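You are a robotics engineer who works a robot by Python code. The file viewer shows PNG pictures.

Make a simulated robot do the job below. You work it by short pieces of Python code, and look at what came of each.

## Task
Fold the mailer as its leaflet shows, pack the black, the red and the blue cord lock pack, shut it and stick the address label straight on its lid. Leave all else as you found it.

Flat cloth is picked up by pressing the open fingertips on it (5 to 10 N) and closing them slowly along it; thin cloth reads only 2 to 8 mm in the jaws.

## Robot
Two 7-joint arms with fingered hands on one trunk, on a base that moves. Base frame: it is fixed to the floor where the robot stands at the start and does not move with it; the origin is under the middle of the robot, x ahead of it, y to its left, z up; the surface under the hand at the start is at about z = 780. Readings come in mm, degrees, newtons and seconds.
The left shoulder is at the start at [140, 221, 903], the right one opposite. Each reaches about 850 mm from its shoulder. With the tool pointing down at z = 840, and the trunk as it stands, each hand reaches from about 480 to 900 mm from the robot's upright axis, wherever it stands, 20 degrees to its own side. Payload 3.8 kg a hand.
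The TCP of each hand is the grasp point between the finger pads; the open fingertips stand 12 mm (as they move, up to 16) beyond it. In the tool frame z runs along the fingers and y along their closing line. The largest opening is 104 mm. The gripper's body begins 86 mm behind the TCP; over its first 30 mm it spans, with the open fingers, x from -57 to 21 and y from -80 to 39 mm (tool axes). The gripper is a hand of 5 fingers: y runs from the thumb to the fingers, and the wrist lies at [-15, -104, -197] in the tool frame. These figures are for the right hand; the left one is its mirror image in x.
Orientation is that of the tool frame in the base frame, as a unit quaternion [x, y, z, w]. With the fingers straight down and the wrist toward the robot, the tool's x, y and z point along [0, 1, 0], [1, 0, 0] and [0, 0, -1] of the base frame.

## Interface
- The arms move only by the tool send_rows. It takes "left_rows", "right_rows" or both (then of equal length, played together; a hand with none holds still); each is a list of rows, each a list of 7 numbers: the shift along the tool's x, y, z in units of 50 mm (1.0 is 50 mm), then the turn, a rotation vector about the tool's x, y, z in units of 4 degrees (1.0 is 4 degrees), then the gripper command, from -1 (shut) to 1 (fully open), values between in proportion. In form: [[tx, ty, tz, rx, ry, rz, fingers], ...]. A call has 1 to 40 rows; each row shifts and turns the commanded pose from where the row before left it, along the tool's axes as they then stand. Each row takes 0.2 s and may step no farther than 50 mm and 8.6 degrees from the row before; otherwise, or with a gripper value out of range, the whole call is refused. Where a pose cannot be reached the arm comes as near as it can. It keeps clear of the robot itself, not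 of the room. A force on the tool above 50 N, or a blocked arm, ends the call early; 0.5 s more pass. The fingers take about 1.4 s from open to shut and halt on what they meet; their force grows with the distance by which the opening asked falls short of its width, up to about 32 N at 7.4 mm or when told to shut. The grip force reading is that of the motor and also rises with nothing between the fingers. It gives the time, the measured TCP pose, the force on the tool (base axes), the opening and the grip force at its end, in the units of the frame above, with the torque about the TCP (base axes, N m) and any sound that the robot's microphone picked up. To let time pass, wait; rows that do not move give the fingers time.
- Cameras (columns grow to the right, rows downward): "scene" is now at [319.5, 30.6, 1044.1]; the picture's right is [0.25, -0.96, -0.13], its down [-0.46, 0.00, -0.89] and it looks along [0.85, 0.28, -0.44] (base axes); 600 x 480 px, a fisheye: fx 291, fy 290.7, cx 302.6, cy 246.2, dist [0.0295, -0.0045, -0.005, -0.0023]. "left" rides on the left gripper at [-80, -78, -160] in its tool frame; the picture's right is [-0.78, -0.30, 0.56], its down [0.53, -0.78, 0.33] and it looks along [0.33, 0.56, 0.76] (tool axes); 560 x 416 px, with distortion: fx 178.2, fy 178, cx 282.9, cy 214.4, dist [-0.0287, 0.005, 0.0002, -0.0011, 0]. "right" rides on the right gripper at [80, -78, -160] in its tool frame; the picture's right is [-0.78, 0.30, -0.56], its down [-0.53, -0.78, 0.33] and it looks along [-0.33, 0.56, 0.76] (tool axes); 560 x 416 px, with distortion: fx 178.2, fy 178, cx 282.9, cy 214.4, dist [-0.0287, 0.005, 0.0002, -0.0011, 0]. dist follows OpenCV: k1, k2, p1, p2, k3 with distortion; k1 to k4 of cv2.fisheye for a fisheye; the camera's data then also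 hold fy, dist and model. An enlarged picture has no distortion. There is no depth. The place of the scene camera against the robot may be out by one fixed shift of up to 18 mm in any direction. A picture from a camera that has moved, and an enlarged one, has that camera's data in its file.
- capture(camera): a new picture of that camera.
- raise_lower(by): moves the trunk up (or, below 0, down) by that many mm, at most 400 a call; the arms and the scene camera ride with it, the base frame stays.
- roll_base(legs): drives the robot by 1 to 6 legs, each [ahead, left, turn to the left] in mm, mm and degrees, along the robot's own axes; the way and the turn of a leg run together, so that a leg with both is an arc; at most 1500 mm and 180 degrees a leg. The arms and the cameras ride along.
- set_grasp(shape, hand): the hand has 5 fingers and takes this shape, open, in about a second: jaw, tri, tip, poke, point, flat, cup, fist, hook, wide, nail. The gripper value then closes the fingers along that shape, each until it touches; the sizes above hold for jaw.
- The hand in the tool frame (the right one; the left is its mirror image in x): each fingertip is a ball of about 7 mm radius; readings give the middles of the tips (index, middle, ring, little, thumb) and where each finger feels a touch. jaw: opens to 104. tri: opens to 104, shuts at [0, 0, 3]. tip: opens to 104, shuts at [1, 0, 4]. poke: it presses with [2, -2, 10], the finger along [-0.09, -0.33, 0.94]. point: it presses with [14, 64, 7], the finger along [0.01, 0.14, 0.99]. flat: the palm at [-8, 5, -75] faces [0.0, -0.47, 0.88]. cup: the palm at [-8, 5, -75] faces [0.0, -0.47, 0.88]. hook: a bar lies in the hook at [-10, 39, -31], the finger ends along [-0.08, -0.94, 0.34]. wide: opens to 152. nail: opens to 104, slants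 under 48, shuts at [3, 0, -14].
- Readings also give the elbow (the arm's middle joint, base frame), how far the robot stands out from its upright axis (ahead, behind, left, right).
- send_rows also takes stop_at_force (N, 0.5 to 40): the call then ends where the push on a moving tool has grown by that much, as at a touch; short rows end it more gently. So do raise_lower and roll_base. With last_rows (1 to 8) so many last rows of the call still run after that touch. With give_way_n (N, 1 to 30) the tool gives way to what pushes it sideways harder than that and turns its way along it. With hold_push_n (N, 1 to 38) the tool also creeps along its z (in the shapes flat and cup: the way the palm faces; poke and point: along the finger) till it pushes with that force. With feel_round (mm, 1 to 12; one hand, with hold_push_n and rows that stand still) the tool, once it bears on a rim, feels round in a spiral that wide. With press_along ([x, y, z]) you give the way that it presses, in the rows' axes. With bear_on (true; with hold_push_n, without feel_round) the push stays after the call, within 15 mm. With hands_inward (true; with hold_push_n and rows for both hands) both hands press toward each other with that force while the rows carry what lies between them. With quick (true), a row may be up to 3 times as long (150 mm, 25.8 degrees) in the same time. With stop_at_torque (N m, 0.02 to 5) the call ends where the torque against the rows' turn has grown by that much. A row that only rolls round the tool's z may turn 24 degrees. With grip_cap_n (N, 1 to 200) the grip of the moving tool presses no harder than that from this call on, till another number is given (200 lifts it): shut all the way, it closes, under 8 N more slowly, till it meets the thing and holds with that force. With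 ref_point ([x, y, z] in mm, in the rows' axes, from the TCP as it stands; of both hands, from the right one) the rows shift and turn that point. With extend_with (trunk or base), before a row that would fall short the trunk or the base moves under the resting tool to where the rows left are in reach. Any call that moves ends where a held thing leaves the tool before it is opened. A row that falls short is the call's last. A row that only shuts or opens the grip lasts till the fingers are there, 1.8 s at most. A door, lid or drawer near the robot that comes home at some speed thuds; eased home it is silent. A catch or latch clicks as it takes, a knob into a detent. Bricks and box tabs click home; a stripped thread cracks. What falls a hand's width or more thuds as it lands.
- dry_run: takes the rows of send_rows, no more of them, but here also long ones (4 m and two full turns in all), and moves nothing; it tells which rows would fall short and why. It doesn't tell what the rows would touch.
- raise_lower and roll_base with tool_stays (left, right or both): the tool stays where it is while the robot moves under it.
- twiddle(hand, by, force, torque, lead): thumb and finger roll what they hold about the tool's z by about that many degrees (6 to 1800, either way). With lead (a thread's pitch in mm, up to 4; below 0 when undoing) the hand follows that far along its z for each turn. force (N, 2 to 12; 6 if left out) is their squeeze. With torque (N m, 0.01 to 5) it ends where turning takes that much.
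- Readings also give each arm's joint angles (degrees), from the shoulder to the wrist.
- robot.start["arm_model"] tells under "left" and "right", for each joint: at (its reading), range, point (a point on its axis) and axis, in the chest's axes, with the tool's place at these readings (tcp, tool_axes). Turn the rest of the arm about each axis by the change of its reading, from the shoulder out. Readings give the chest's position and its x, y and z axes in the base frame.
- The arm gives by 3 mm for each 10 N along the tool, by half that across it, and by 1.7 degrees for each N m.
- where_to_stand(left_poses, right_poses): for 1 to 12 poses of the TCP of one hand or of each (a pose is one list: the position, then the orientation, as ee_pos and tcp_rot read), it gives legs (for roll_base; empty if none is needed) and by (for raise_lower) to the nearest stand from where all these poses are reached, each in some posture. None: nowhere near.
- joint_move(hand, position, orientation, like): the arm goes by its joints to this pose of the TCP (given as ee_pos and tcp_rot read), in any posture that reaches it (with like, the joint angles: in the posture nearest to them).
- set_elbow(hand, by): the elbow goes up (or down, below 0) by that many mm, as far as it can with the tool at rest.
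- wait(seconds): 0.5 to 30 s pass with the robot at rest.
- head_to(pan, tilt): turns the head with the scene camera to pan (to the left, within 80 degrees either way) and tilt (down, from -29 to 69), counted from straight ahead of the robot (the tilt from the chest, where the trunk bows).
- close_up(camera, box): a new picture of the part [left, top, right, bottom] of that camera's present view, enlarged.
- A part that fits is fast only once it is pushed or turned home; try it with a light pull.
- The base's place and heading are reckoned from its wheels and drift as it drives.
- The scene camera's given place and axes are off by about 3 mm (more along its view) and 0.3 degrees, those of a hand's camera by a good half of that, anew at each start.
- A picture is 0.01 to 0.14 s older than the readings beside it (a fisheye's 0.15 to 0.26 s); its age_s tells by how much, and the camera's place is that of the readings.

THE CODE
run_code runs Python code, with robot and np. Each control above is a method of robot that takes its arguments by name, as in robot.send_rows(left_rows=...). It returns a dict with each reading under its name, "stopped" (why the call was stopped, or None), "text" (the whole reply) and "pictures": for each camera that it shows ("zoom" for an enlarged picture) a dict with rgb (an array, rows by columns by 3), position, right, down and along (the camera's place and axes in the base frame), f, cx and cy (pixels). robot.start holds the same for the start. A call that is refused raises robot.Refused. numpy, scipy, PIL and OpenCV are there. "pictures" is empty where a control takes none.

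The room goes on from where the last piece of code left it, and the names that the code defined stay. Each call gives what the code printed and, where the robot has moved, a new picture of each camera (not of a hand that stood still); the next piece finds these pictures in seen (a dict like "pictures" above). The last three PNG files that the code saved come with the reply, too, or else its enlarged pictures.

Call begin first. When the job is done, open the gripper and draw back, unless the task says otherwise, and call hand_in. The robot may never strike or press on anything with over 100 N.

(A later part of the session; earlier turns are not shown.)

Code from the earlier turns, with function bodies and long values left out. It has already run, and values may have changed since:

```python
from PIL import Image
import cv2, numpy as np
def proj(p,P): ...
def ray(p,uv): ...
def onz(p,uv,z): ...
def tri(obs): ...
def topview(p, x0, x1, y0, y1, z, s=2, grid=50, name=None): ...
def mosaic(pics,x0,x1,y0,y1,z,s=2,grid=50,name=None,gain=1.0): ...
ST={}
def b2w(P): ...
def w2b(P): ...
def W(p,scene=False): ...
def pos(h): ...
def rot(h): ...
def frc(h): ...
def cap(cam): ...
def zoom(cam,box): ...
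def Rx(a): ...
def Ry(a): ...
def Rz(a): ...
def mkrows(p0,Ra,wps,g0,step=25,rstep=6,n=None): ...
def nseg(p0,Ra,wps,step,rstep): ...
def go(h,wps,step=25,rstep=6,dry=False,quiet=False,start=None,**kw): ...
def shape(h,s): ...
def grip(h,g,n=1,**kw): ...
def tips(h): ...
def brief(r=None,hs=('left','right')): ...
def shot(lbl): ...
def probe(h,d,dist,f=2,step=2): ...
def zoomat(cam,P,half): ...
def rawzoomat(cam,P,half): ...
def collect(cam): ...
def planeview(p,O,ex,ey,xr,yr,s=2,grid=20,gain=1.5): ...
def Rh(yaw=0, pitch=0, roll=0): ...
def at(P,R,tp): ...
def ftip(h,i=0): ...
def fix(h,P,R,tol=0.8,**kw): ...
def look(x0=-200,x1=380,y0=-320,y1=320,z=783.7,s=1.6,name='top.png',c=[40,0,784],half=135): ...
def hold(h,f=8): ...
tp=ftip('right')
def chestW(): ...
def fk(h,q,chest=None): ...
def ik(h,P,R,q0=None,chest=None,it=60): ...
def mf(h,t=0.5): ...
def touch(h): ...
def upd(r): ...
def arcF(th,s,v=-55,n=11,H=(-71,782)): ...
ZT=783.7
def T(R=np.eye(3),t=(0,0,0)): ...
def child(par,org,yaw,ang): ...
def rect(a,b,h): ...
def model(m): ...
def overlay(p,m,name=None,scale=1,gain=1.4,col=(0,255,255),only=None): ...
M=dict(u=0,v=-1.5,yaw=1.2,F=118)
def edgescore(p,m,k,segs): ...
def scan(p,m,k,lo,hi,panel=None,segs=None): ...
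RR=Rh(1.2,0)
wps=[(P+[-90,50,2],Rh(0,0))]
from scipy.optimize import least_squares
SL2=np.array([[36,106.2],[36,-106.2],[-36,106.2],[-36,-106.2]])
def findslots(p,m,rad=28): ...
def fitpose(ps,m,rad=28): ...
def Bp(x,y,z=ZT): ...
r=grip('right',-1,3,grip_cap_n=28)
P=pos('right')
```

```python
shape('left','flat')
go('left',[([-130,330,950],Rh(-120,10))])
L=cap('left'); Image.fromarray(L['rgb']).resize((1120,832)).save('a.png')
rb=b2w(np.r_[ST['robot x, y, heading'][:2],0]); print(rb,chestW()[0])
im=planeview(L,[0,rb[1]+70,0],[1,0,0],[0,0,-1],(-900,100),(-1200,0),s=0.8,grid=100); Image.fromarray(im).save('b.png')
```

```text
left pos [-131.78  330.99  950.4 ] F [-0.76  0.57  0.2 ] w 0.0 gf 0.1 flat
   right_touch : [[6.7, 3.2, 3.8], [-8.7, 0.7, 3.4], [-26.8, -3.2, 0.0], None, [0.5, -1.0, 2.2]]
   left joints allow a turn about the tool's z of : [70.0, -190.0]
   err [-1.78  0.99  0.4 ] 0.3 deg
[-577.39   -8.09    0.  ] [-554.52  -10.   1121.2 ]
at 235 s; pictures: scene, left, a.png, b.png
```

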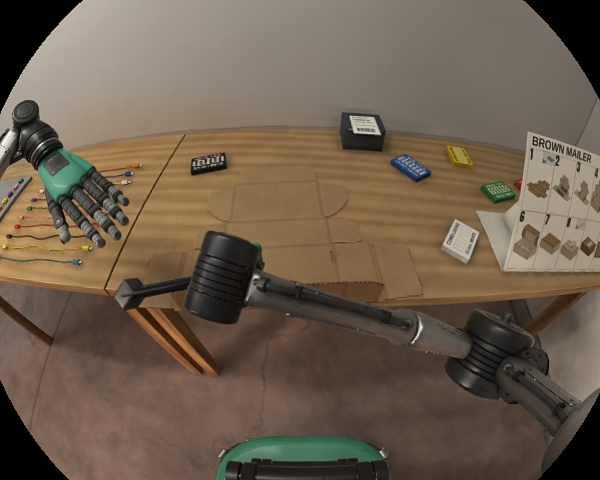

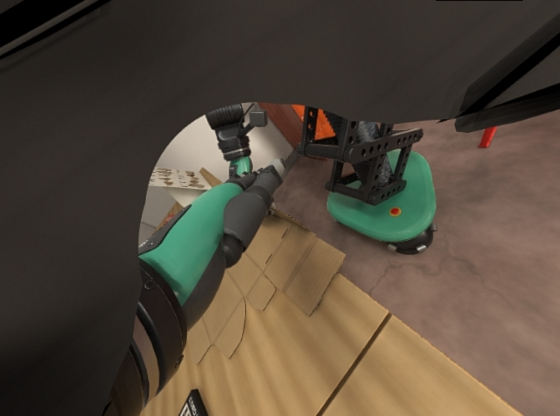

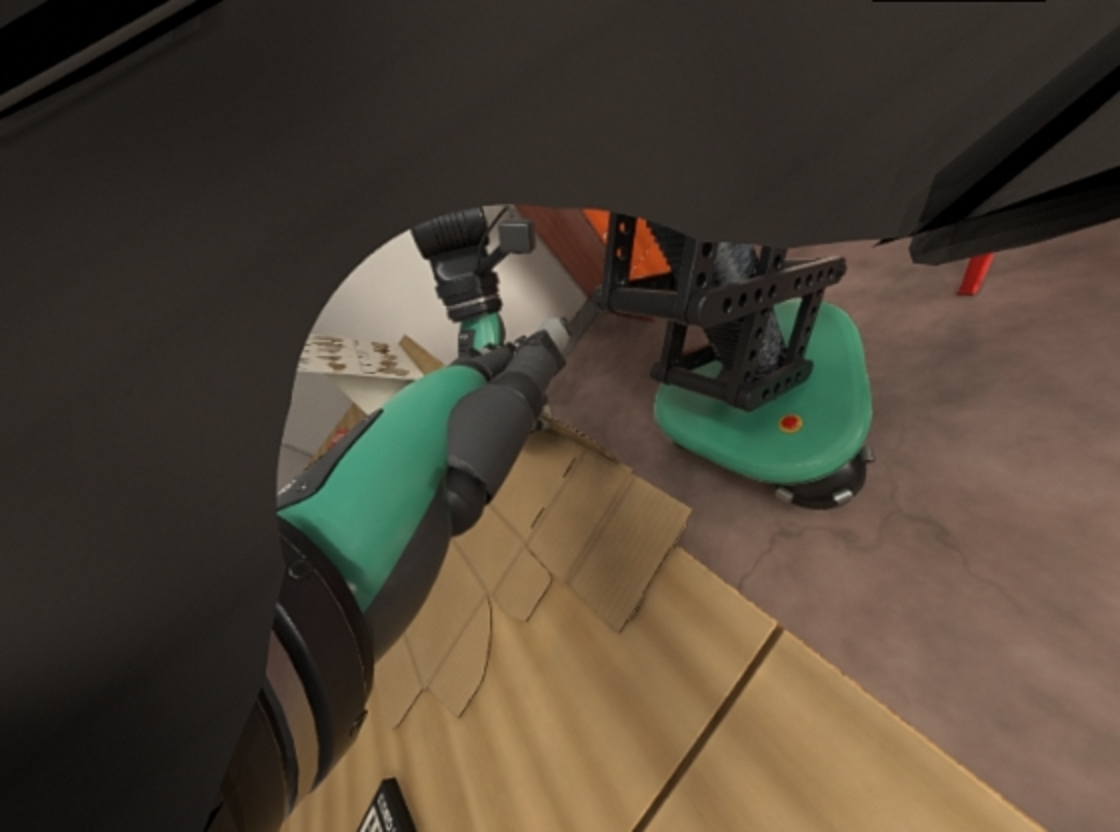

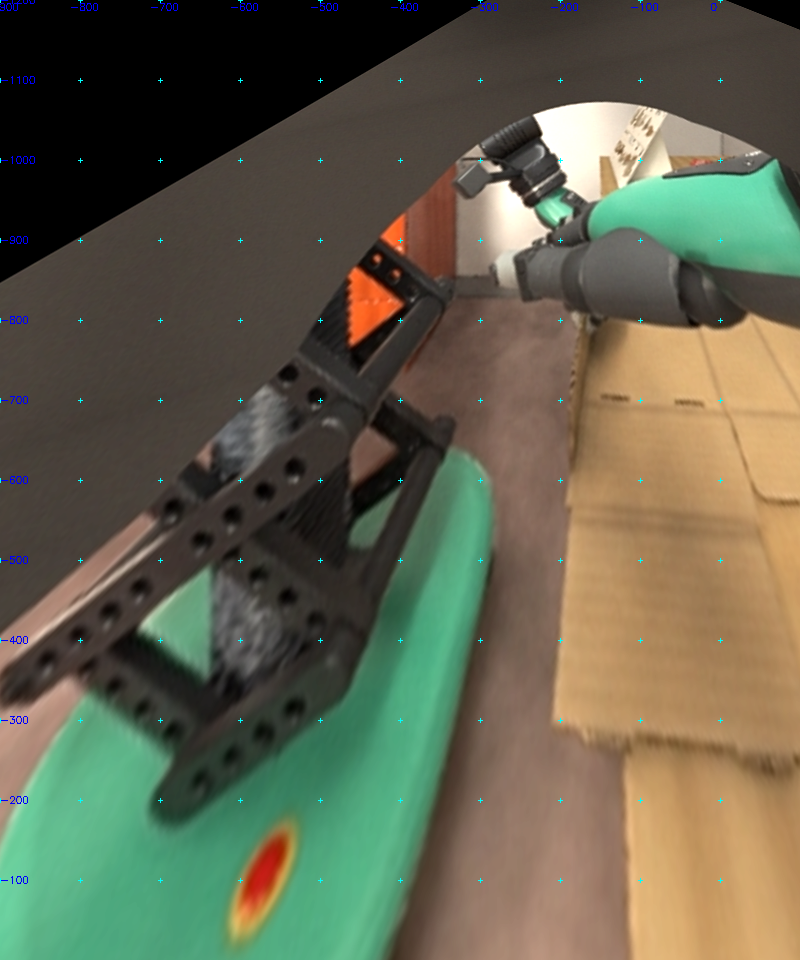

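```python
from matplotlib.path import Path as MPath
```

```text
Traceback (most recent call last):
  File "code34", line 2, in <module>
    from matplotlib.path import Path as MPath
ModuleNotFoundError: No module named 'matplotlib'
at 235 s; pictures: none, as the robot has not moved
```

```python
CURL=[[-9,-4,-47],[-25,-7,-55],[-37,-9,-61]]
def shapetips(s,g=1):
    if s=='poke': return [[2,0,3]]+CURL,[[14,-49,-50],[14,-24,-21],[6,-3,-40]]
    if s=='point': return [[14,63,0]]+CURL,[[16,-23,-43],[18,7,-17],[17,31,-26]]
    if s=='flat': return [[11,96,-25],[-10,106,-20],[-33,97,-24],[-55,75,-36]],[[25,10,-68],[35,42,-52],[40,56,-46]]
    a=7+26*(g+1); t=(a-13)/46
    th=[[4,-36-9*t,-46],[1,-25-31*t,-12-4*t],[0,-a,3]]
    if s=='jaw': return [[6,a,3.5],[-11,a,4],[-27,a,0],[-43,a+1,-12-6*t]],th
    if s=='tip': return [[1,a,3]]+CURL,th
    if s=='tri': return [[6,a,3],[-11,a,3]]+CURL[1:],th
MCP=np.array([[9,30,-77],[-9,33,-80],[-27,30,-82],[-45,24,-87.]])
def spheres(h,s,g=1):
    ft,th=shapetips(s,g); S=[]
    for n,m,t in zip(['idx','mid','ring','lit'],MCP,np.array(ft,float)):
        l1,l2=(47.5,37) if n!='lit' else (41,34)
        d=t-m; L=np.linalg.norm(d); e=d/L; L=min(L,l1+l2-0.01); a=(l1*l1-l2*l2+L*L)/(2*L); nn=np.cross(e,[1,0,0]); nn/=np.linalg.norm(nn)
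        pip=m+e*a+nn*np.sqrt(max(l1*l1-a*a,0))
        for k in np.linspace(0,1,5): S.append((n+'P',m+(pip-m)*k,8.7))
        for k in (0.33,0.66): S.append((n+'M',pip+(t-pip)*k,8))
        S.append((n+'T',t,7.5))
    ch=[np.array([8,-30,-90.])]+[np.array(x,float) for x in th]
    for a,b,r,n in zip(ch[:-1],ch[1:],(13,9,7.5),('thB','thM','thT')):
        for k in (0.33,0.66,1): S.append((n,a+(b-a)*k,r))
    for x in (8,-10,-28,-44):
        for y,z in ((18,-86),(-2,-97),(-22,-108),(-42,-116)): S.append(('palm',np.array([x if y>-30 else -15+(x+18)*0.7,y,z]),13))
    S+=[('wrist',np.array([-15,-62,-140.]),31),('wrist',np.array([-15,-85,-170.]),33),('wrist',np.array([-15,-104,-197.]),42),('cam',np.array([84,-85,-169.]),23),('cam',np.array([45,-80,-160.]),10)]
    C=np.array([c for _,c,_ in S]); 
    if h=='left': C[:,0]*=-1
    return [n for n,_,_ in S],C,np.array([r for _,_,r in S])
def clear(h,s,g,P,R,m,lim=8,show=True,tag=''):
    N,C,r=spheres(h,s,g); C=P+C@R.T; out={}
    d=np.where(C[:,0]>-138,C[:,2]-780,np.hypot(C[:,0]+138,np.maximum(C[:,2]-780,0)))-r; out['table']=(d.min(),N[d.argmin()])
    F,PP=model(m)
    for k in F:
        Fi=np.linalg.inv(F[k]); c=C@Fi[:3,:3].T+Fi[:3,3]; poly=(PP[k]@Fi[:3,:3].T+Fi[:3,3])[:,:2].astype(np.float32)
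        dp=np.array([max(0,-cv2.pointPolygonTest(poly,(float(x),float(y)),True)) for x,y in c[:,:2]])
        d=np.hypot(dp,np.maximum(np.abs(c[:,2]+1.8)-1.8,0))-r; i=d.argmin(); out[k]=(d[i],N[i]+('+' if c[i,2]>-1.8 else '-'))
    txt=' '.join('%s:%s %.0f'%(k,v[1],v[0]) for k,v in out.items() if v[0]<lim)
    if show: print(tag,txt)
    return out
def handclear(a,b):
    Na,Ca,ra=spheres('left',*a[:2]); Nb,Cb,rb=spheres('right',*b[:2]); Ca=a[2]+Ca@a[3].T; Cb=b[2]+Cb@b[3].T
    D=np.linalg.norm(Ca[:,None]-Cb[None],axis=2)-ra[:,None]-rb[None]; i,j=np.unravel_index(D.argmin(),D.shape); return round(D.min()),Na[i],Nb[j]
def pp(m,k,x,y,z=0): return (model(m)[0][k]@[x,y,z,1])[:3]
MID=np.array([10,106,-20.])
def lidpose(th,roll,s=150,v=45,pitch=42):
    R=Rz(M['yaw'])@Ry(-roll)@Rh(-90,pitch); m={**M,'B':th}
    P,R=at(pp(m,'B',-v,s,-12),R,MID)
    n=model(m)[0]['B'][:3,2]; O=pp(m,'B',0,0,-3.7)
    N,C,r=spheres('left','flat'); C=P+C@R.T; k=np.array([x[:2] in('id','mi','ri','li','th') for x in N])
    ex=((C[k]-O)@n+r[k]).max(); return P-n*ex,R
ch=(chestW()[0]+[110,30,0],chestW()[1]); q=None
for th,roll in [(25,0),(30,8),(40,22),(50,36),(65,55),(80,72),(100,90),(120,105)]:
    P,R=lidpose(th,roll); q,e1,e2,pts=ik('left',P,R,q,ch)
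    clear('left','flat',1,P,R,{**M,'B':th},15,tag=f'{th} {(P+R@MID).round()} q{q.round()} e{e1:.0f} wrist{pts[5].round()} |')
```

```text
25 [120. 100. 829.] q[  58.   27.  -48.   35.  134.  -83. -109.] e0 wrist[110. 375. 820.] | table:wrist -5 lid:idxP- 0 DL:thT- 1
30 [115. 100. 842.] q[  56.   30.  -46.   43.  134.  -79. -113.] e0 wrist[106. 375. 834.] | table:wrist 9 lid:idxP- 0 DL:idxP- 2
40 [102.  99. 867.] q[  52.   35.  -43.   55.  134.  -74. -121.] e0 wrist[ 95. 374. 860.] | table:cam 13 lid:idxP- 0 DL:idxP- 2
50 [ 84.  98. 888.] q[  48.   39.  -39.   66.  134.  -69. -130.] e0 wrist[ 79. 373. 884.] | lid:idxP- 0 DL:idxP- 2
65 [ 53.  97. 913.] q[  40.   44.  -33.   80.  135.  -63. -143.] e0 wrist[ 48. 372. 912.] | lid:idxP- 0 DL:idxP- 2
80 [ 16.  95. 929.] q[  31.   48.  -25.   92.  136.  -58. -157.] e0 wrist[ 11. 370. 931.] | lid:idxP- 0 DL:idxP- 2
100 [-36.  92. 934.] q[  16.   48.  -12.  106.  134.  -57. -172.] e0 wrist[-41. 367. 939.] | lid:idxP- 0 DL:idxP- 2
120 [-85.  89. 922.] q[   6.    9.   16.  115.  103.  -87. -172.] e0 wrist[-92. 364. 929.] | lid:idxP- 0 DL:idxP- 2
at 235 s; pictures: none, as the robot has not moved
```

```python
go('left',[([-60,330,940],Rh(-85,20))],quiet=True)
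r=upd(robot.roll_base(legs=[[105,30,0]],tool_stays='right')); brief(r); print(ST['robot x, y, heading'])
upd(robot.head_to(pan=5,tilt=45))
fitpose([zoomat('left',Bp(0,0),70)],M)
P=pos('right'); R=rot('right'); PR0=(P.copy(),R.copy())
wps=[(P+[0,0,40],Rx(7)@R),(P+[0,-8,85],Rx(15)@Ry(-4)@R)]
go('right',wps,dry=True)
go('right',wps,step=6,rstep=2)
```

```text
left pos [ 45.61 359.24 942.8 ] F [-0.79 -1.11  0.3 ] w 0.0 gf 0.0 flat
right pos [-165.38  105.47  833.6 ] F [-0.25 -0.13 -0.2 ] w 0.2 gf 27.7 jaw
   right_touch : [[7.0, 2.2, 4.1], [-9.2, -0.1, 3.9], [-26.3, -2.7, 1.3], None, [0.2, -0.9, 1.9]]
[69.4, 112.6, 18.1]
pose [-91.95  41.86   4.23] slots [0, 1, 2, 3] res 1.3
every row is in reach
right fingertips at the last pose, as now bent (base frame): [[342.0, 292.0, 917.0], [349.0, 278.0, 913.0], [356.0, 262.0, 911.0], [362.0, 245.0, 920.0], [334.0, 280.0, 916.0]]
right pos [-164.11   97.88  918.2 ] F [ 0.32 -0.63  0.4 ] w 0.2 gf 27.8 jaw
   right_touch : [[7.4, 2.9, 2.7], [-9.1, 0.3, 2.6], [-27.5, -3.3, 0.3], None, [-1.2, -1.1, 2.5]]
   right joints allow a turn about the tool's z of : [10.0, 0.0]
   err [ 1.36  0.38 -0.4 ] 0.4 deg
at 244 s; pictures: scene, right, left, 330_zoom.png
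```

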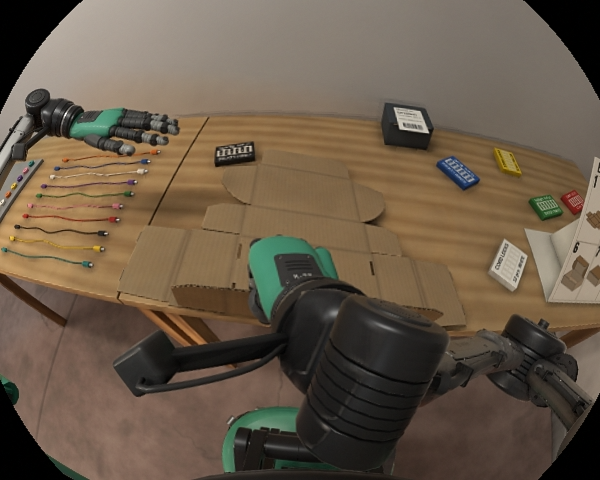

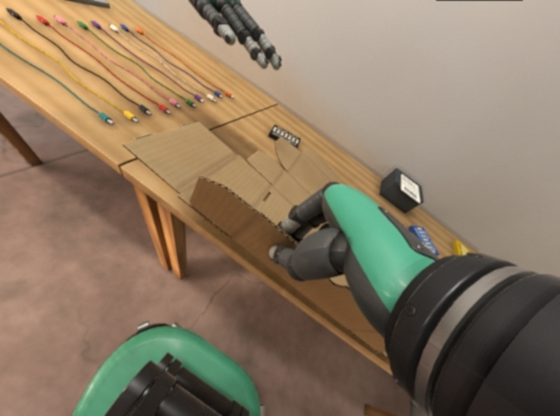

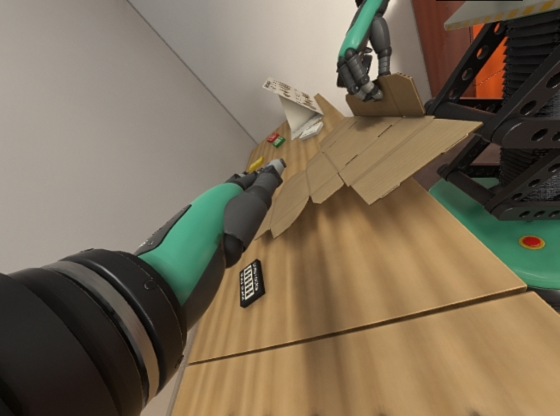

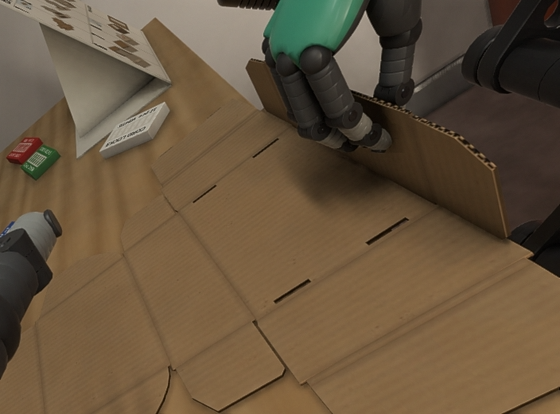

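```python
def pxgrid(p,scale=1,gain=1.4,step=50):
    im=cv2.resize(np.clip(p['rgb']*gain,0,255).astype(np.uint8),None,fx=scale,fy=scale,interpolation=cv2.INTER_CUBIC); return im
def fitm(obs,m,keys,prior=None):
    x0=np.array([m.get(k,0) for k in keys],float)
    def f(x):
        mm={**m,**dict(zip(keys,x))}; F,_=model(mm); out=[]
        for p,uv,k,xy in obs:
            P=(F[k]@np.r_[xy,[0]*(3-len(xy)),1])[:3]; d=ray(p,uv)[0]; e=P-p['position']; out.append(e-d*(e@d))
        return np.r_[np.concatenate(out),(x-x0)*0.02]
    r=least_squares(f,x0); print({k:round(v,1) for k,v in zip(keys,r.x)},'res',np.linalg.norm(r.fun[:-len(keys)].reshape(-1,3),axis=1).round(1))
    return {**m,**{k:round(float(v),1) for k,v in zip(keys,r.x)}}
A=zoomat('scene',[40,120,840],125); B_=zoomat('left',[40,150,840],100)
Image.fromarray(pxgrid(A,2)).save('a.png'); Image.fromarray(pxgrid(B_,2)).save('b.png')
```

```text
at 244 s; pictures: a.png, b.png
```

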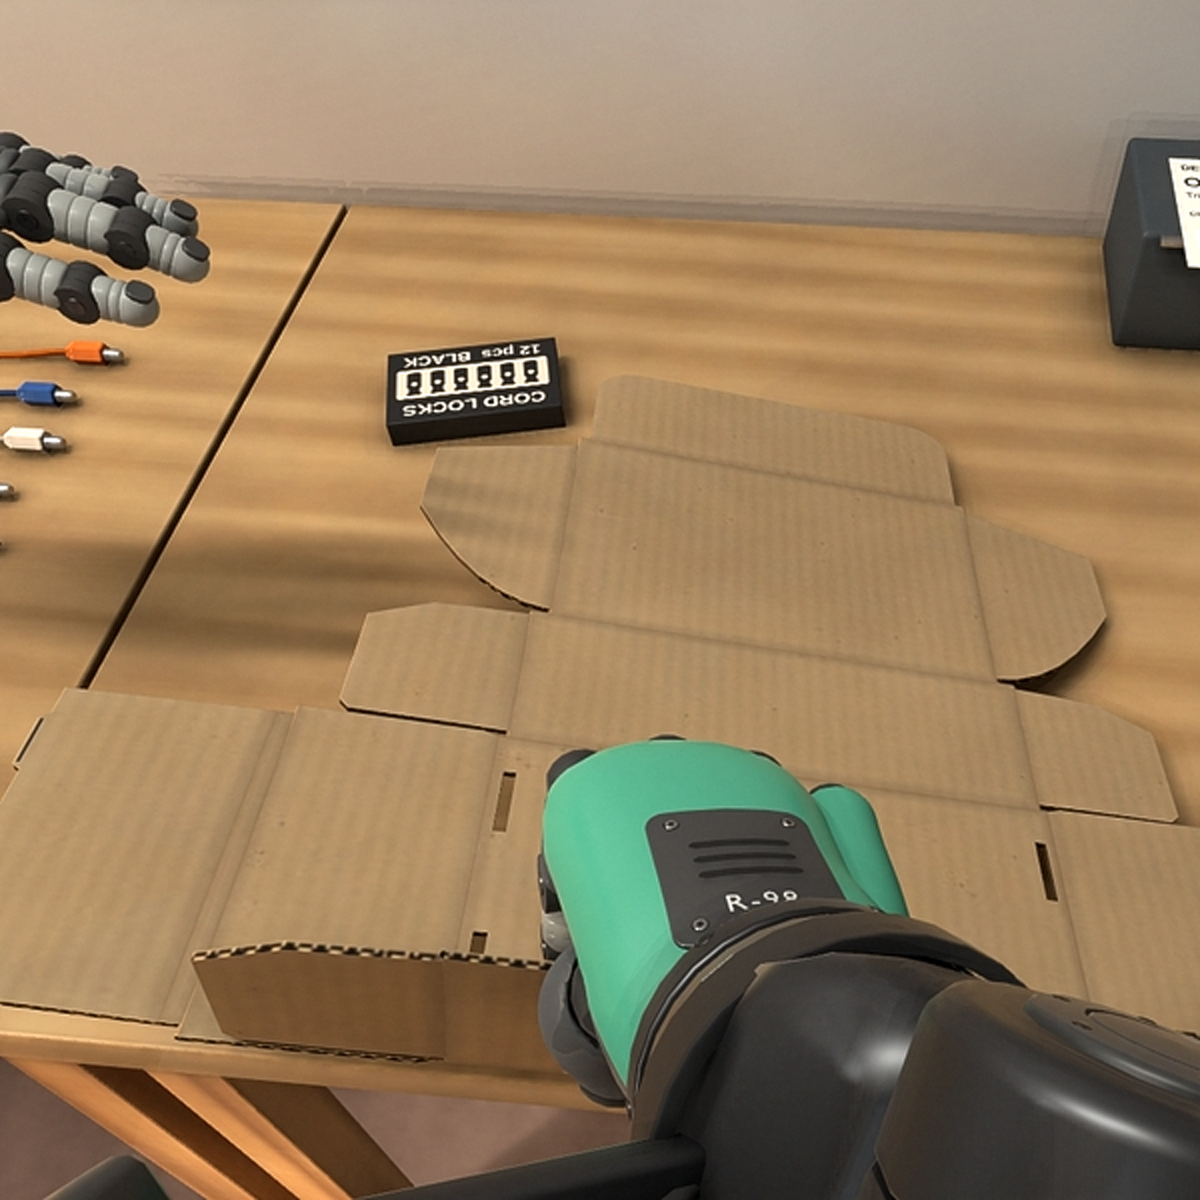

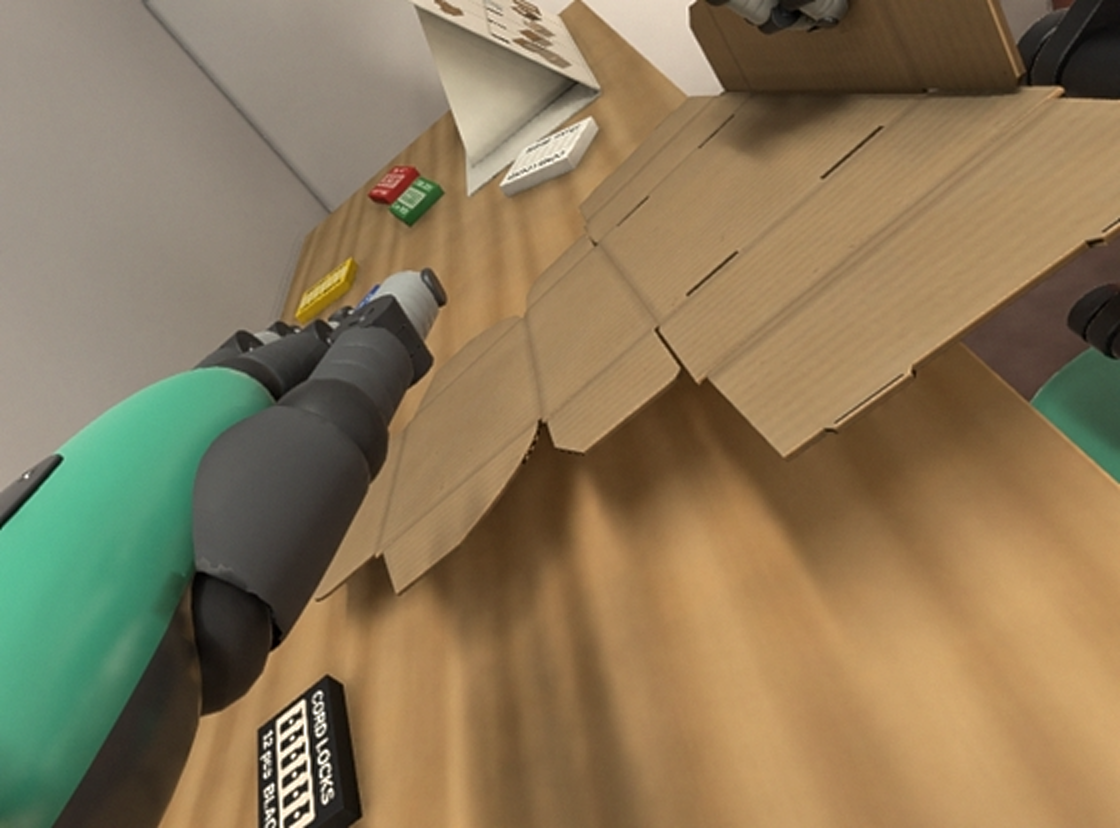

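```python
h2=lambda x,y:((x+0.5)/2-0.5,(y+0.5)/2-0.5)
obs=[(A,h2(437,448),'DL',(105,66)),(B_,h2(396,592),'DL',(105,66)),(A,h2(421,506),'DL',(58,66)),(B_,h2(461,543),'DL',(58,66)),
 (A,h2(64,688),'L2',(63,73)),(B_,h2(783,455),'L2',(63,73)),(A,h2(368,613),'BL',(56,64)),(B_,h2(583,451),'BL',(56,64)),
 (A,h2(505,801),'base',(36,106.2)),(B_,h2(712,273),'base',(36,106.2)),(A,h2(1047,872),'base',(36,-106.2)),(B_,h2(633,211),'base',(36,-106.2)),(B_,h2(852,152),'base',(-36,106.2)),(A,h2(963,507),'lid',(102,134))]
MH=fitm(obs,{**M,'z':60,'roll':12,'pitch':5},['u','v','z','yaw','pitch','roll','B','lid'])
for k,xy in [('DL',(105,66)),('DL',(58,66)),('BL',(56,64)),('lid',(-102,20)),('lid',(-102,70)),('lid',(-50,70)),('L2',(63,73))]: print(k,xy,pp(MH,k,*xy,-3.7))
```

```text
{'u': np.float64(-92.8), 'v': np.float64(47.7), 'z': np.float64(63.4), 'yaw': np.float64(4.8), 'pitch': np.float64(6.4), 'roll': np.float64(12.5), 'B': np.float64(-0.1), 'lid': np.float64(0.4)} res [1.4 1.8 2.7 2.1 1.3 1.7 2.6 1.6 2.2 1.7 1.8 2.  2.1 1.4]
DL (105, 66) [142.21 232.74 852.46]
DL (58, 66) [ 95.64 228.88 857.46]
BL (56, 64) [ 20.01 227.79 866.81]
lid (-102, 20) [ 61.79 161.42 847.31]
lid (-102, 70) [111.33 165.53 841.99]
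lid (-50, 70) [114.33 114.83 830.81]
L2 (63, 73) [-46.27 314.   893.92]
at 244 s; pictures: none, as the robot has not moved
```

```python
RL=Rh(-86,30)
wps=[at([105,285,900],RL,MID),at([105,275,808],RL,MID),at([112,180,808],RL,MID),at([118,90,808],RL,MID)]
for P,R in wps: clear('left','flat',1,P,R,MH,20)
r=go('left',wps,dry=True)
if 'every row' in r['text']:
    go('left',wps[:2],step=15); go('left',wps[2:],step=10,stop_at_force=3); print(tips('left'),b2w(ST['left_elbow']))
```

```text
table:thB 8
 table:thB 8
 table:thB 8 lid:litP- 2 T:litP- 15 DL:litP- 5
left hand would fall short: row 7, 8, 9 (row 7: the arm is stretched; short by 8.0 mm and 0.0 degrees; another posture of the arm reaches the last pose; with extend_with the robot looks for a place from which the rows are in reach)
left fingertips at the last pose, as now bent (base frame): [[586.0, 365.0, 804.0], [610.0, 364.0, 809.0], [626.0, 380.0, 808.0], [636.0, 412.0, 804.0], [540.0, 396.0, 807.0]]
at 244 s; pictures: scene
```

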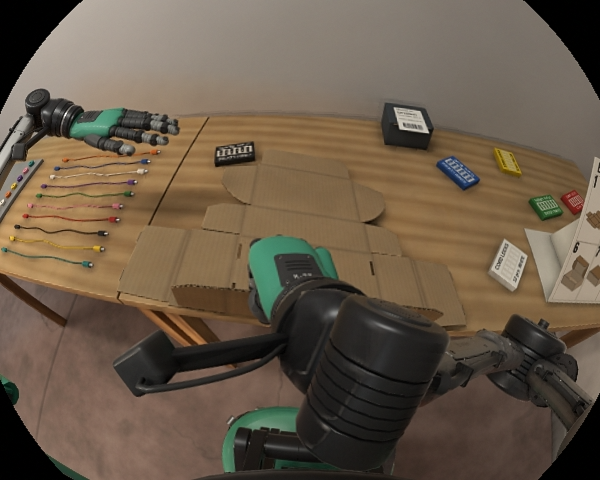

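```python
wps=[at([110,270,900],Rh(-74,30),MID),at([110,260,808],Rh(-74,30),MID),at([112,180,808],Rh(-79,30),MID),at([116,92,808],Rh(-84,30),MID)]
for P,R in wps: clear('left','flat',1,P,R,MH,20)
r=go('left',wps,dry=True)
if 'every row' in r['text']:
    go('left',wps[:2],step=15); go('left',wps[2:],step=10,stop_at_force=3); print(tips('left'),b2w(ST['left_elbow']))
```

```text
table:thB 8
 table:thB 8
 table:thB 8 lid:litP- 4 T:litP- 19 DL:litP- 6
every row is in reach
left fingertips at the last pose, as now bent (base frame): [[583.0, 366.0, 804.0], [608.0, 365.0, 809.0], [623.0, 382.0, 809.0], [632.0, 415.0, 804.0], [537.0, 395.0, 808.0]]
left pos [ 77.97 337.1  740.1 ] F [ 0.47  0.47 -0.6 ] w 0.0 gf 0.2 flat
   right_touch : [[6.7, 2.7, 3.2], [-9.2, 0.0, 3.3], [-26.5, -2.8, -0.2], None, [-0.4, -2.1, 2.8]]
   left joints allow a turn about the tool's z of : [20.0, -60.0]
   err [0.13 1.22 2.42] 0.2 deg
left pos [ 97.55 171.97 734.9 ] F [0.16 0.47 0.7 ] w 0.0 gf 0.0 flat
   right_touch : [[6.7, 2.5, 2.8], [-9.9, -0.1, 4.3], [-26.5, -3.3, 0.7], None, [-1.4, -2.3, 2.9]]
   left joints allow a turn about the tool's z of : [30.0, -50.0]
   err [ 0.05 -0.33 -2.78] 0.4 deg
[[ 93.63 100.6  800.09]
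 [117.43  91.48 804.86]
 [136.81 102.94 804.71]
 [156.09 132.19 800.01]
 [ 59.43 142.18 802.92]] [-223.33  393.8   948.4 ]
at 254 s; pictures: scene, left
```

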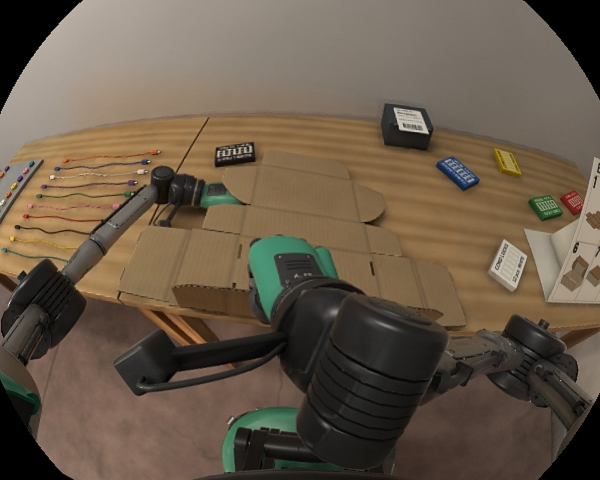

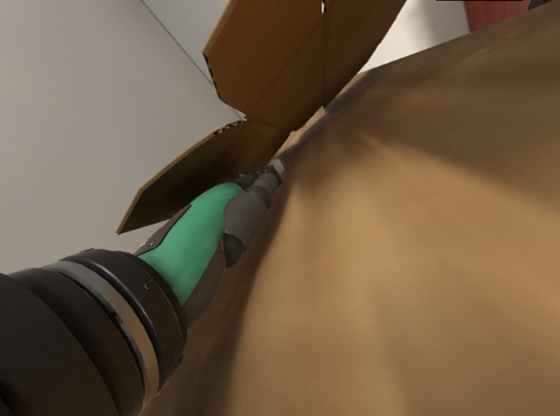

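```python
go('left',[at([116,95,842],Rh(-85,42),MID)],step=5,rstep=2)
P,R=PR0
go('right',[(P+[0,0,40],Rx(7)@R),(P+[0,0,2],R)],step=6,rstep=2,stop_at_force=6)
print(touch('left'),frc('left'))
```

```text
left pos [100.38 157.33 756.5 ] F [ 0.35 -0.22 -1.2 ] w 0.0 gf 0.0 flat
   left_touch : [None, [11.0, 112.0, -23.4], None, None, None]
   right_touch : [[7.0, 3.6, 3.6], [-10.3, 0.5, 4.0], [-27.0, -3.0, 0.7], None, [-0.6, -1.2, 2.7]]
   left joints allow a turn about the tool's z of : [20.0, -70.0]
   err [ 0.04 -1.94  0.29] 0.1 deg
right pos [-165.32  104.08  836.  ] F [-0.57 -0.13 -0.8 ] w 0.2 gf 28.1 jaw
   left_touch : [None, [7.6, 78.5, -59.2], None, None, None]
   right_touch : [[7.2, 1.0, 4.0], [-9.5, 0.1, 4.3], [-27.0, -2.7, 0.9], None, [-1.1, -2.3, 1.8]]
   right joints allow a turn about the tool's z of : [0.0, -260.0]
   err [ 0.16 -1.42  0.4 ] 0.3 deg
[None, [109.7, 139.1, 852.7], None, None, None] [ 0.35 -0.22 -0.9 ]
at 260 s; pictures: scene, right, left
```

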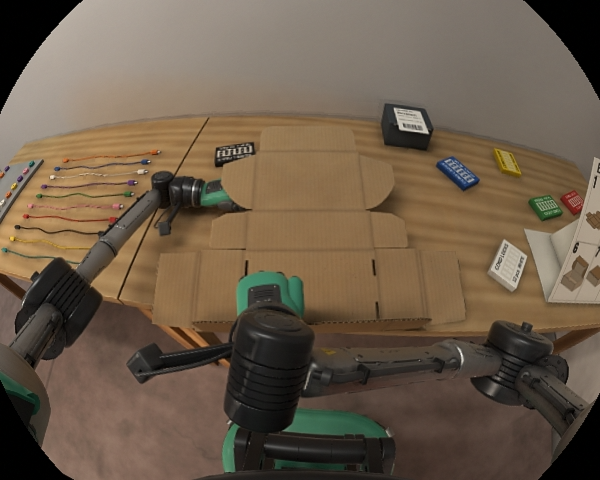

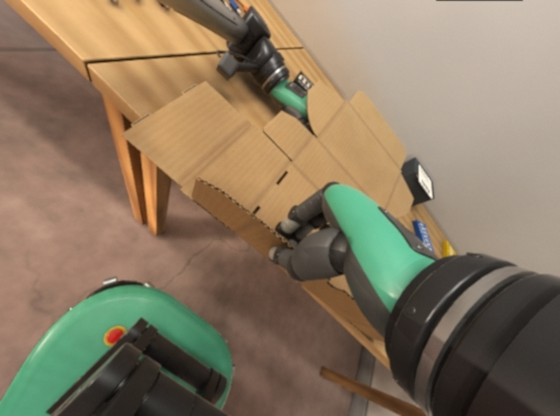

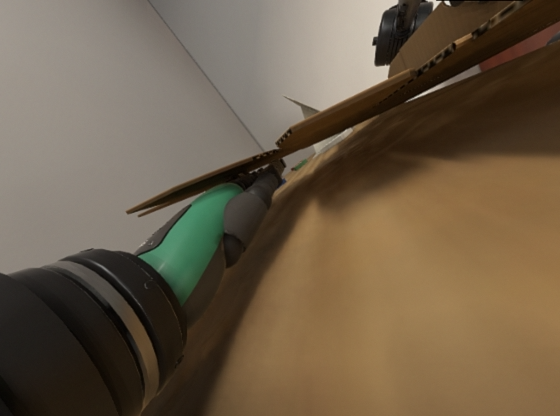

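```python
grip('right',-0.8); grip('right',-0.2); grip('right',-0.2,2,grip_cap_n=200)
RR=Rh(80,0)
wps=[(pos('right')+[3,0,70],None),([-120,60,920],Rh(45,0),0.5),([-98,35,910],RR,1.0)]
r=go('right',wps,dry=True)
go('right',wps,step=15)
A=zoomat('scene',Bp(40,0),130); MH={**M,'pitch':-12,'z':10}; overlay(A,MH,'a.png',2);
```

```text
every row is in reach
right fingertips at the last pose, as now bent (base frame): [[412.0, 271.0, 906.0], [428.0, 274.0, 906.0], [444.0, 276.0, 910.0], [458.0, 282.0, 922.0], [426.0, 216.0, 906.0]]
right pos [-97.76  36.29 909.6 ] F [ 0.19 -0.06  0.1 ] w 98.6 gf 0.1 jaw
   left_touch : [None, None, None, None, [-42.8, 61.1, -51.8]]
   right joints allow a turn about the tool's z of : [150.0, -180.0]
   err [ 0.24  1.29 -0.4 ] 0.5 deg
at 268 s; pictures: scene, right, a.png
```

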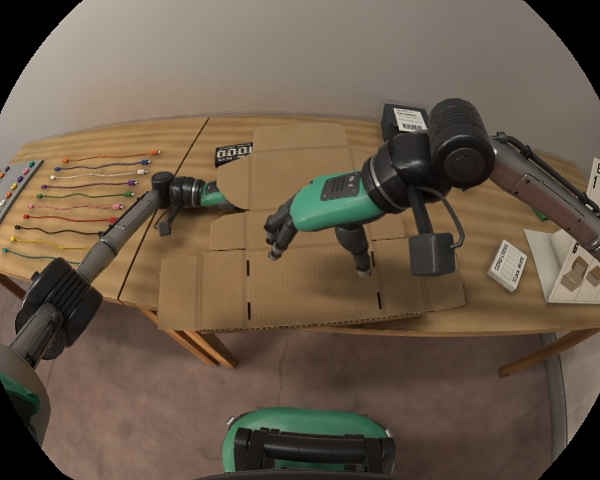

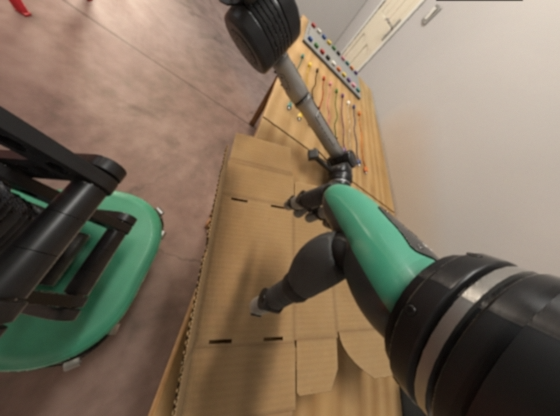

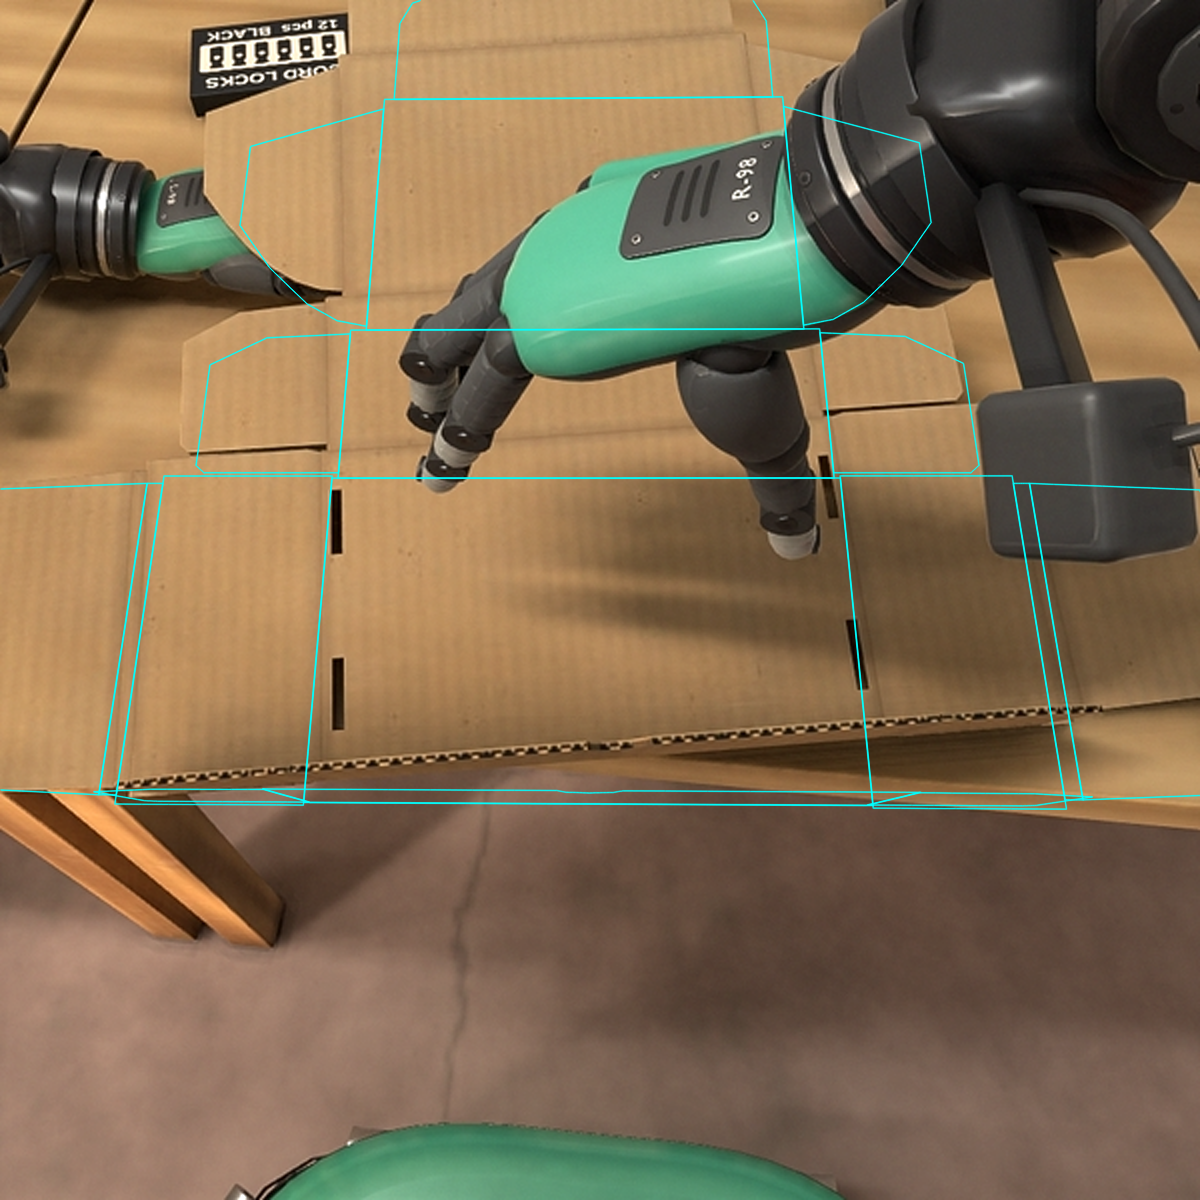

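```python
obs=[(A,h2(336,521),'base',(36,106.2)),(A,h2(337,693),'base',(-36,106.2)),(A,h2(828,486),'base',(36,-106.2)),(A,h2(857,654),'base',(-36,-106.2)),(A,h2(207,113),'DL',(105,66)),(A,h2(746,33),'lid',(102,134))]
MH=fitm(obs,MH,['u','v','z','yaw','pitch','roll'])
M.update(u=MH['u'],v=MH['v'],yaw=MH['yaw'])
RR=Rh(85+M['yaw'],0)
go('right',[(Bp(-5,0,850),RR)],quiet=True)
go('right',[(Bp(-5,0,796),RR)],step=4,stop_at_force=12)
hold('right',12); print(touch('right'),touch('left'),frc('left'))
A=zoomat('scene',Bp(40,0),130); fitpose([A,zoomat('right',Bp(0,0),120)],M); overlay(A,{**M,'B':30},'a.png',2);
```

```text
{'u': np.float64(-75.6), 'v': np.float64(40.8), 'z': np.float64(19.4), 'yaw': np.float64(8.8), 'pitch': np.float64(-14.9), 'roll': np.float64(-0.1)} res [0.1 0.4 0.5 0.2 0.4 0.1]
right pos [-80.97  40.82 801.8 ] F [-1.11 -2.69 11.5 ] w 97.6 gf 0.1 jaw
   left_touch : [None, None, None, None, [-49.4, 61.8, -46.8]]
   right_touch : [None, [-16.1, 60.9, 11.1], None, None, None]
   right joints allow a turn about the tool's z of : [110.0, -160.0]
   err [-0.43  0.78  5.8 ] 1.3 deg
right pos [-81.83  40.47 798.9 ] F [-0.09 -2.81 10.1 ] w 98.2 gf 0.1 jaw
   left_mean force : [0.79, 1.41, -4.37]
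   left_touch : [None, None, None, None, [-48.7, 63.0, -47.3]]
   right_mean force : [0.91, -3.03, 10.45]
   right_still pressing with : 12
   right_touch : [None, [-14.9, 62.4, 11.8], None, None, None]
   right joints allow a turn about the tool's z of : [110.0, -160.0]
[None, [-70.8, 103.9, 788.5], None, None, None] [None, None, None, None, [53.1, 138.3, 832.5]] [ 2.31  1.87 -3.3 ]
pose [-72.06  43.1    9.93] slots [0, 3, 2, 3] res 3.6
at 273 s; pictures: scene, right, a.png
```

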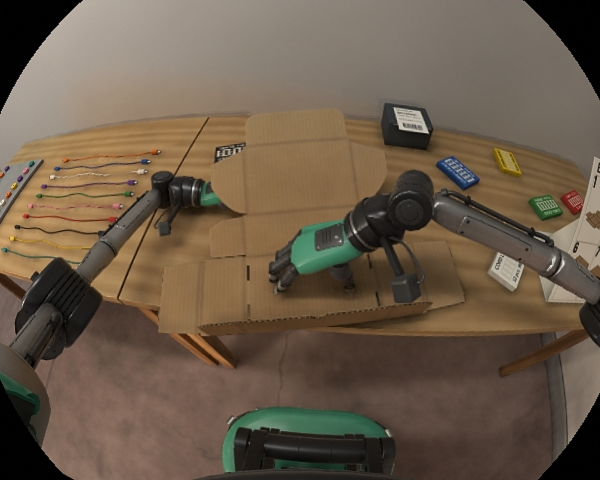

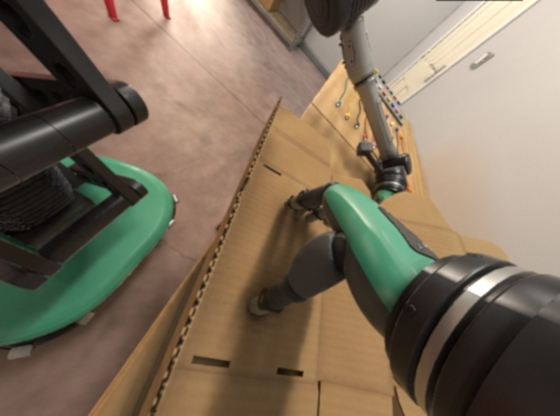

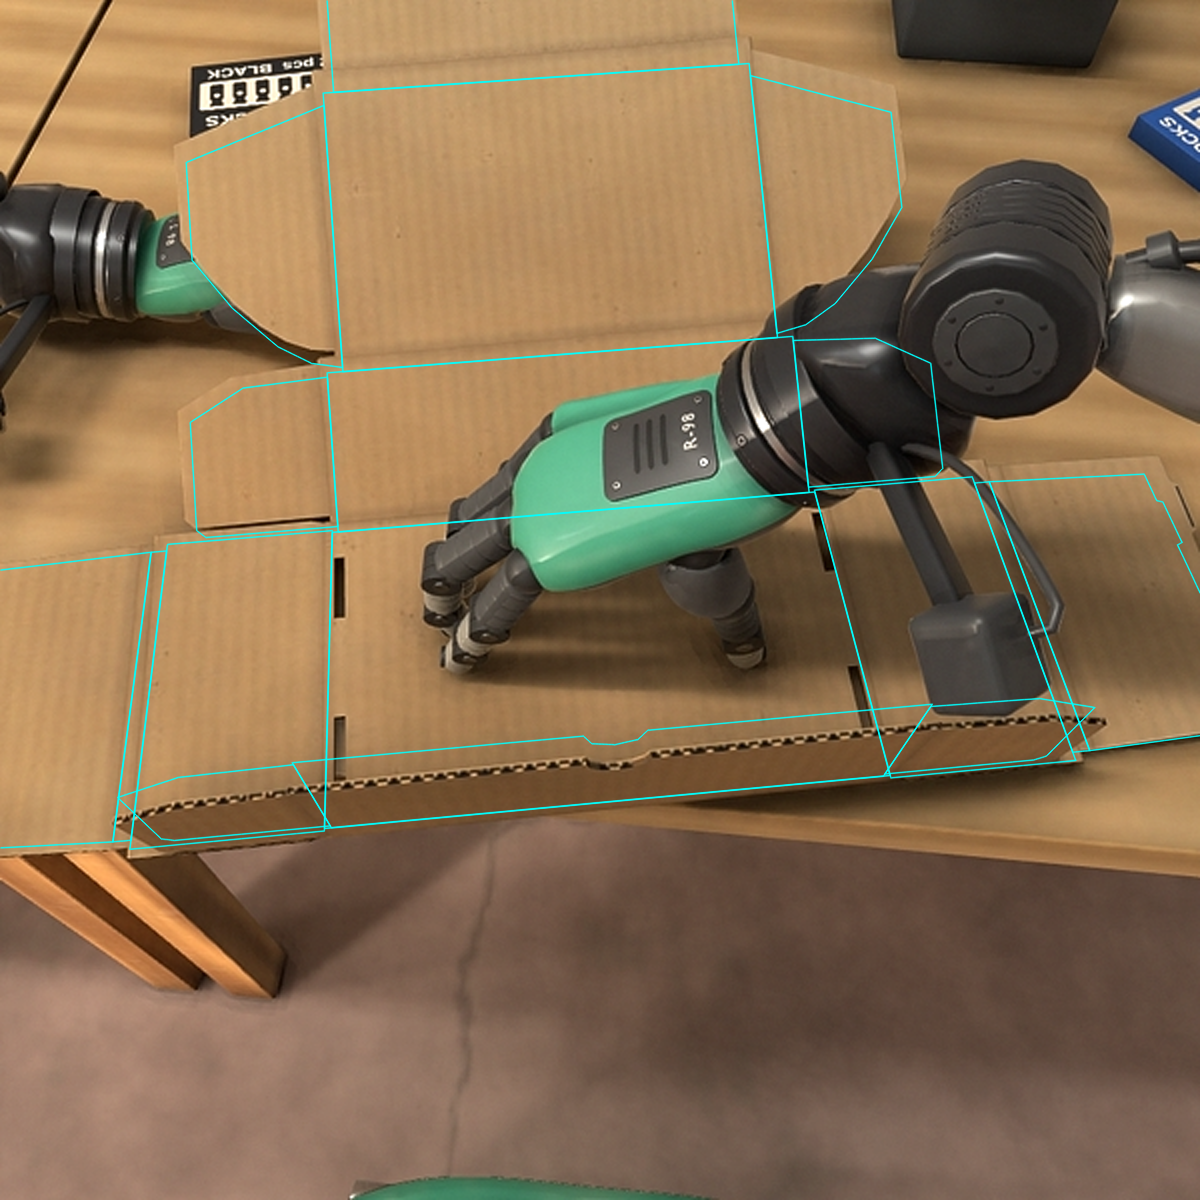

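```python
M.update(u=-76,v=42,yaw=9.3)
for th,roll,s in [(38,18,160),(42,27,165),(50,36,165),(60,46,160),(72,58,155)]:
    P,R=lidpose(th,roll,s=s,v=40); q,e1,e2,pts=ik('left',P,R)
    clear('left','flat',1,P,R,{**M,'B':th},15,tag=f'{th} {(P+R@MID).round()} q{q.round()} e{e1:.0f} |')
    clear('right','jaw',1,pos('right'),rot('right'),{**M,'B':th},15,tag='   R')
print(tips('left'))
wps=[lidpose(38,18,s=160,v=40),lidpose(42,27,s=165,v=40)]
r=go('left',wps,dry=True)
if 'every row' in r['text']:
    go('left',wps,step=4,rstep=2.5); print(touch('left'),mf('left'),pos('right'),touch('right'))
    A=zoomat('scene',Bp(40,0),130); fitpose([A,zoomat('right',Bp(0,0),120)],M); overlay(A,{**M,'B':42},'a.png',2);
```

```text
38 [121. 115. 868.] q[  50.   36.  -40.   56.  133.  -70. -116.] e0 | lid:idxP- 0 DL:idxP- 2
   R table:thT 7 base:thT+ 3
42 [117. 114. 882.] q[  49.   38.  -38.   60.  132.  -68. -122.] e0 | lid:idxP- 0 T:litP- 15 DL:idxP- 2
   R table:thT 7 base:thT+ 3
50 [102. 112. 900.] q[  45.   41.  -35.   69.  132.  -64. -127.] e0 | lid:idxP- 0 T:litP- 14 DL:idxP- 2
   R table:thT 7 base:thT+ 3
60 [ 78. 108. 914.] q[  40.   44.  -31.   79.  133.  -60. -133.] e0 | lid:idxP- 0 DL:idxP- 2
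   R table:thT 7 base:thT+ 3
72 [ 48. 103. 926.] q[  32.   48.  -26.   89.  133.  -55. -142.] e0 | lid:idxP- 0 DL:idxP- 2
   R table:thT 7 base:thT+ 3
[[ 93.46 100.81 833.46]
 [116.59  91.58 839.81]
 [136.98 103.5  838.47]
 [156.89 129.78 829.78]
 [ 61.74 143.48 829.24]]
every row is in reach
left fingertips at the last pose, as now bent (base frame): [[581.0, 388.0, 866.0], [602.0, 387.0, 883.0], [615.0, 404.0, 890.0], [624.0, 437.0, 893.0], [540.0, 417.0, 850.0]]
left pos [135.43 183.51 799.5 ] F [ 0.98  0.1  -2.1 ] w 0.0 gf 0.1 flat
   left_touch : [None, [7.6, 78.5, -56.0], None, None, [-40.8, 62.2, -53.2]]
   right_still pressing with : 12
   right_touch : [None, [-8.9, 63.4, 11.0], None, None, [3.3, -61.9, 9.4]]
   left joints allow a turn about the tool's z of : [80.0, -100.0]
   err [-0.74 -0.03 -1.31] 0.4 deg
[None, [103.8, 156.8, 886.9], None, None, [65.2, 160.9, 853.6]] [ 0.48 -0.   -1.54] [-82.9   41.99 792.5 ] [None, [-78.9, 106.0, 783.3], None, None, [-81.3, -18.4, 782.2]]
slots found: [(0, array([-58.75, 157.44]))]
at 278 s; pictures: scene, right, left, a.png
```

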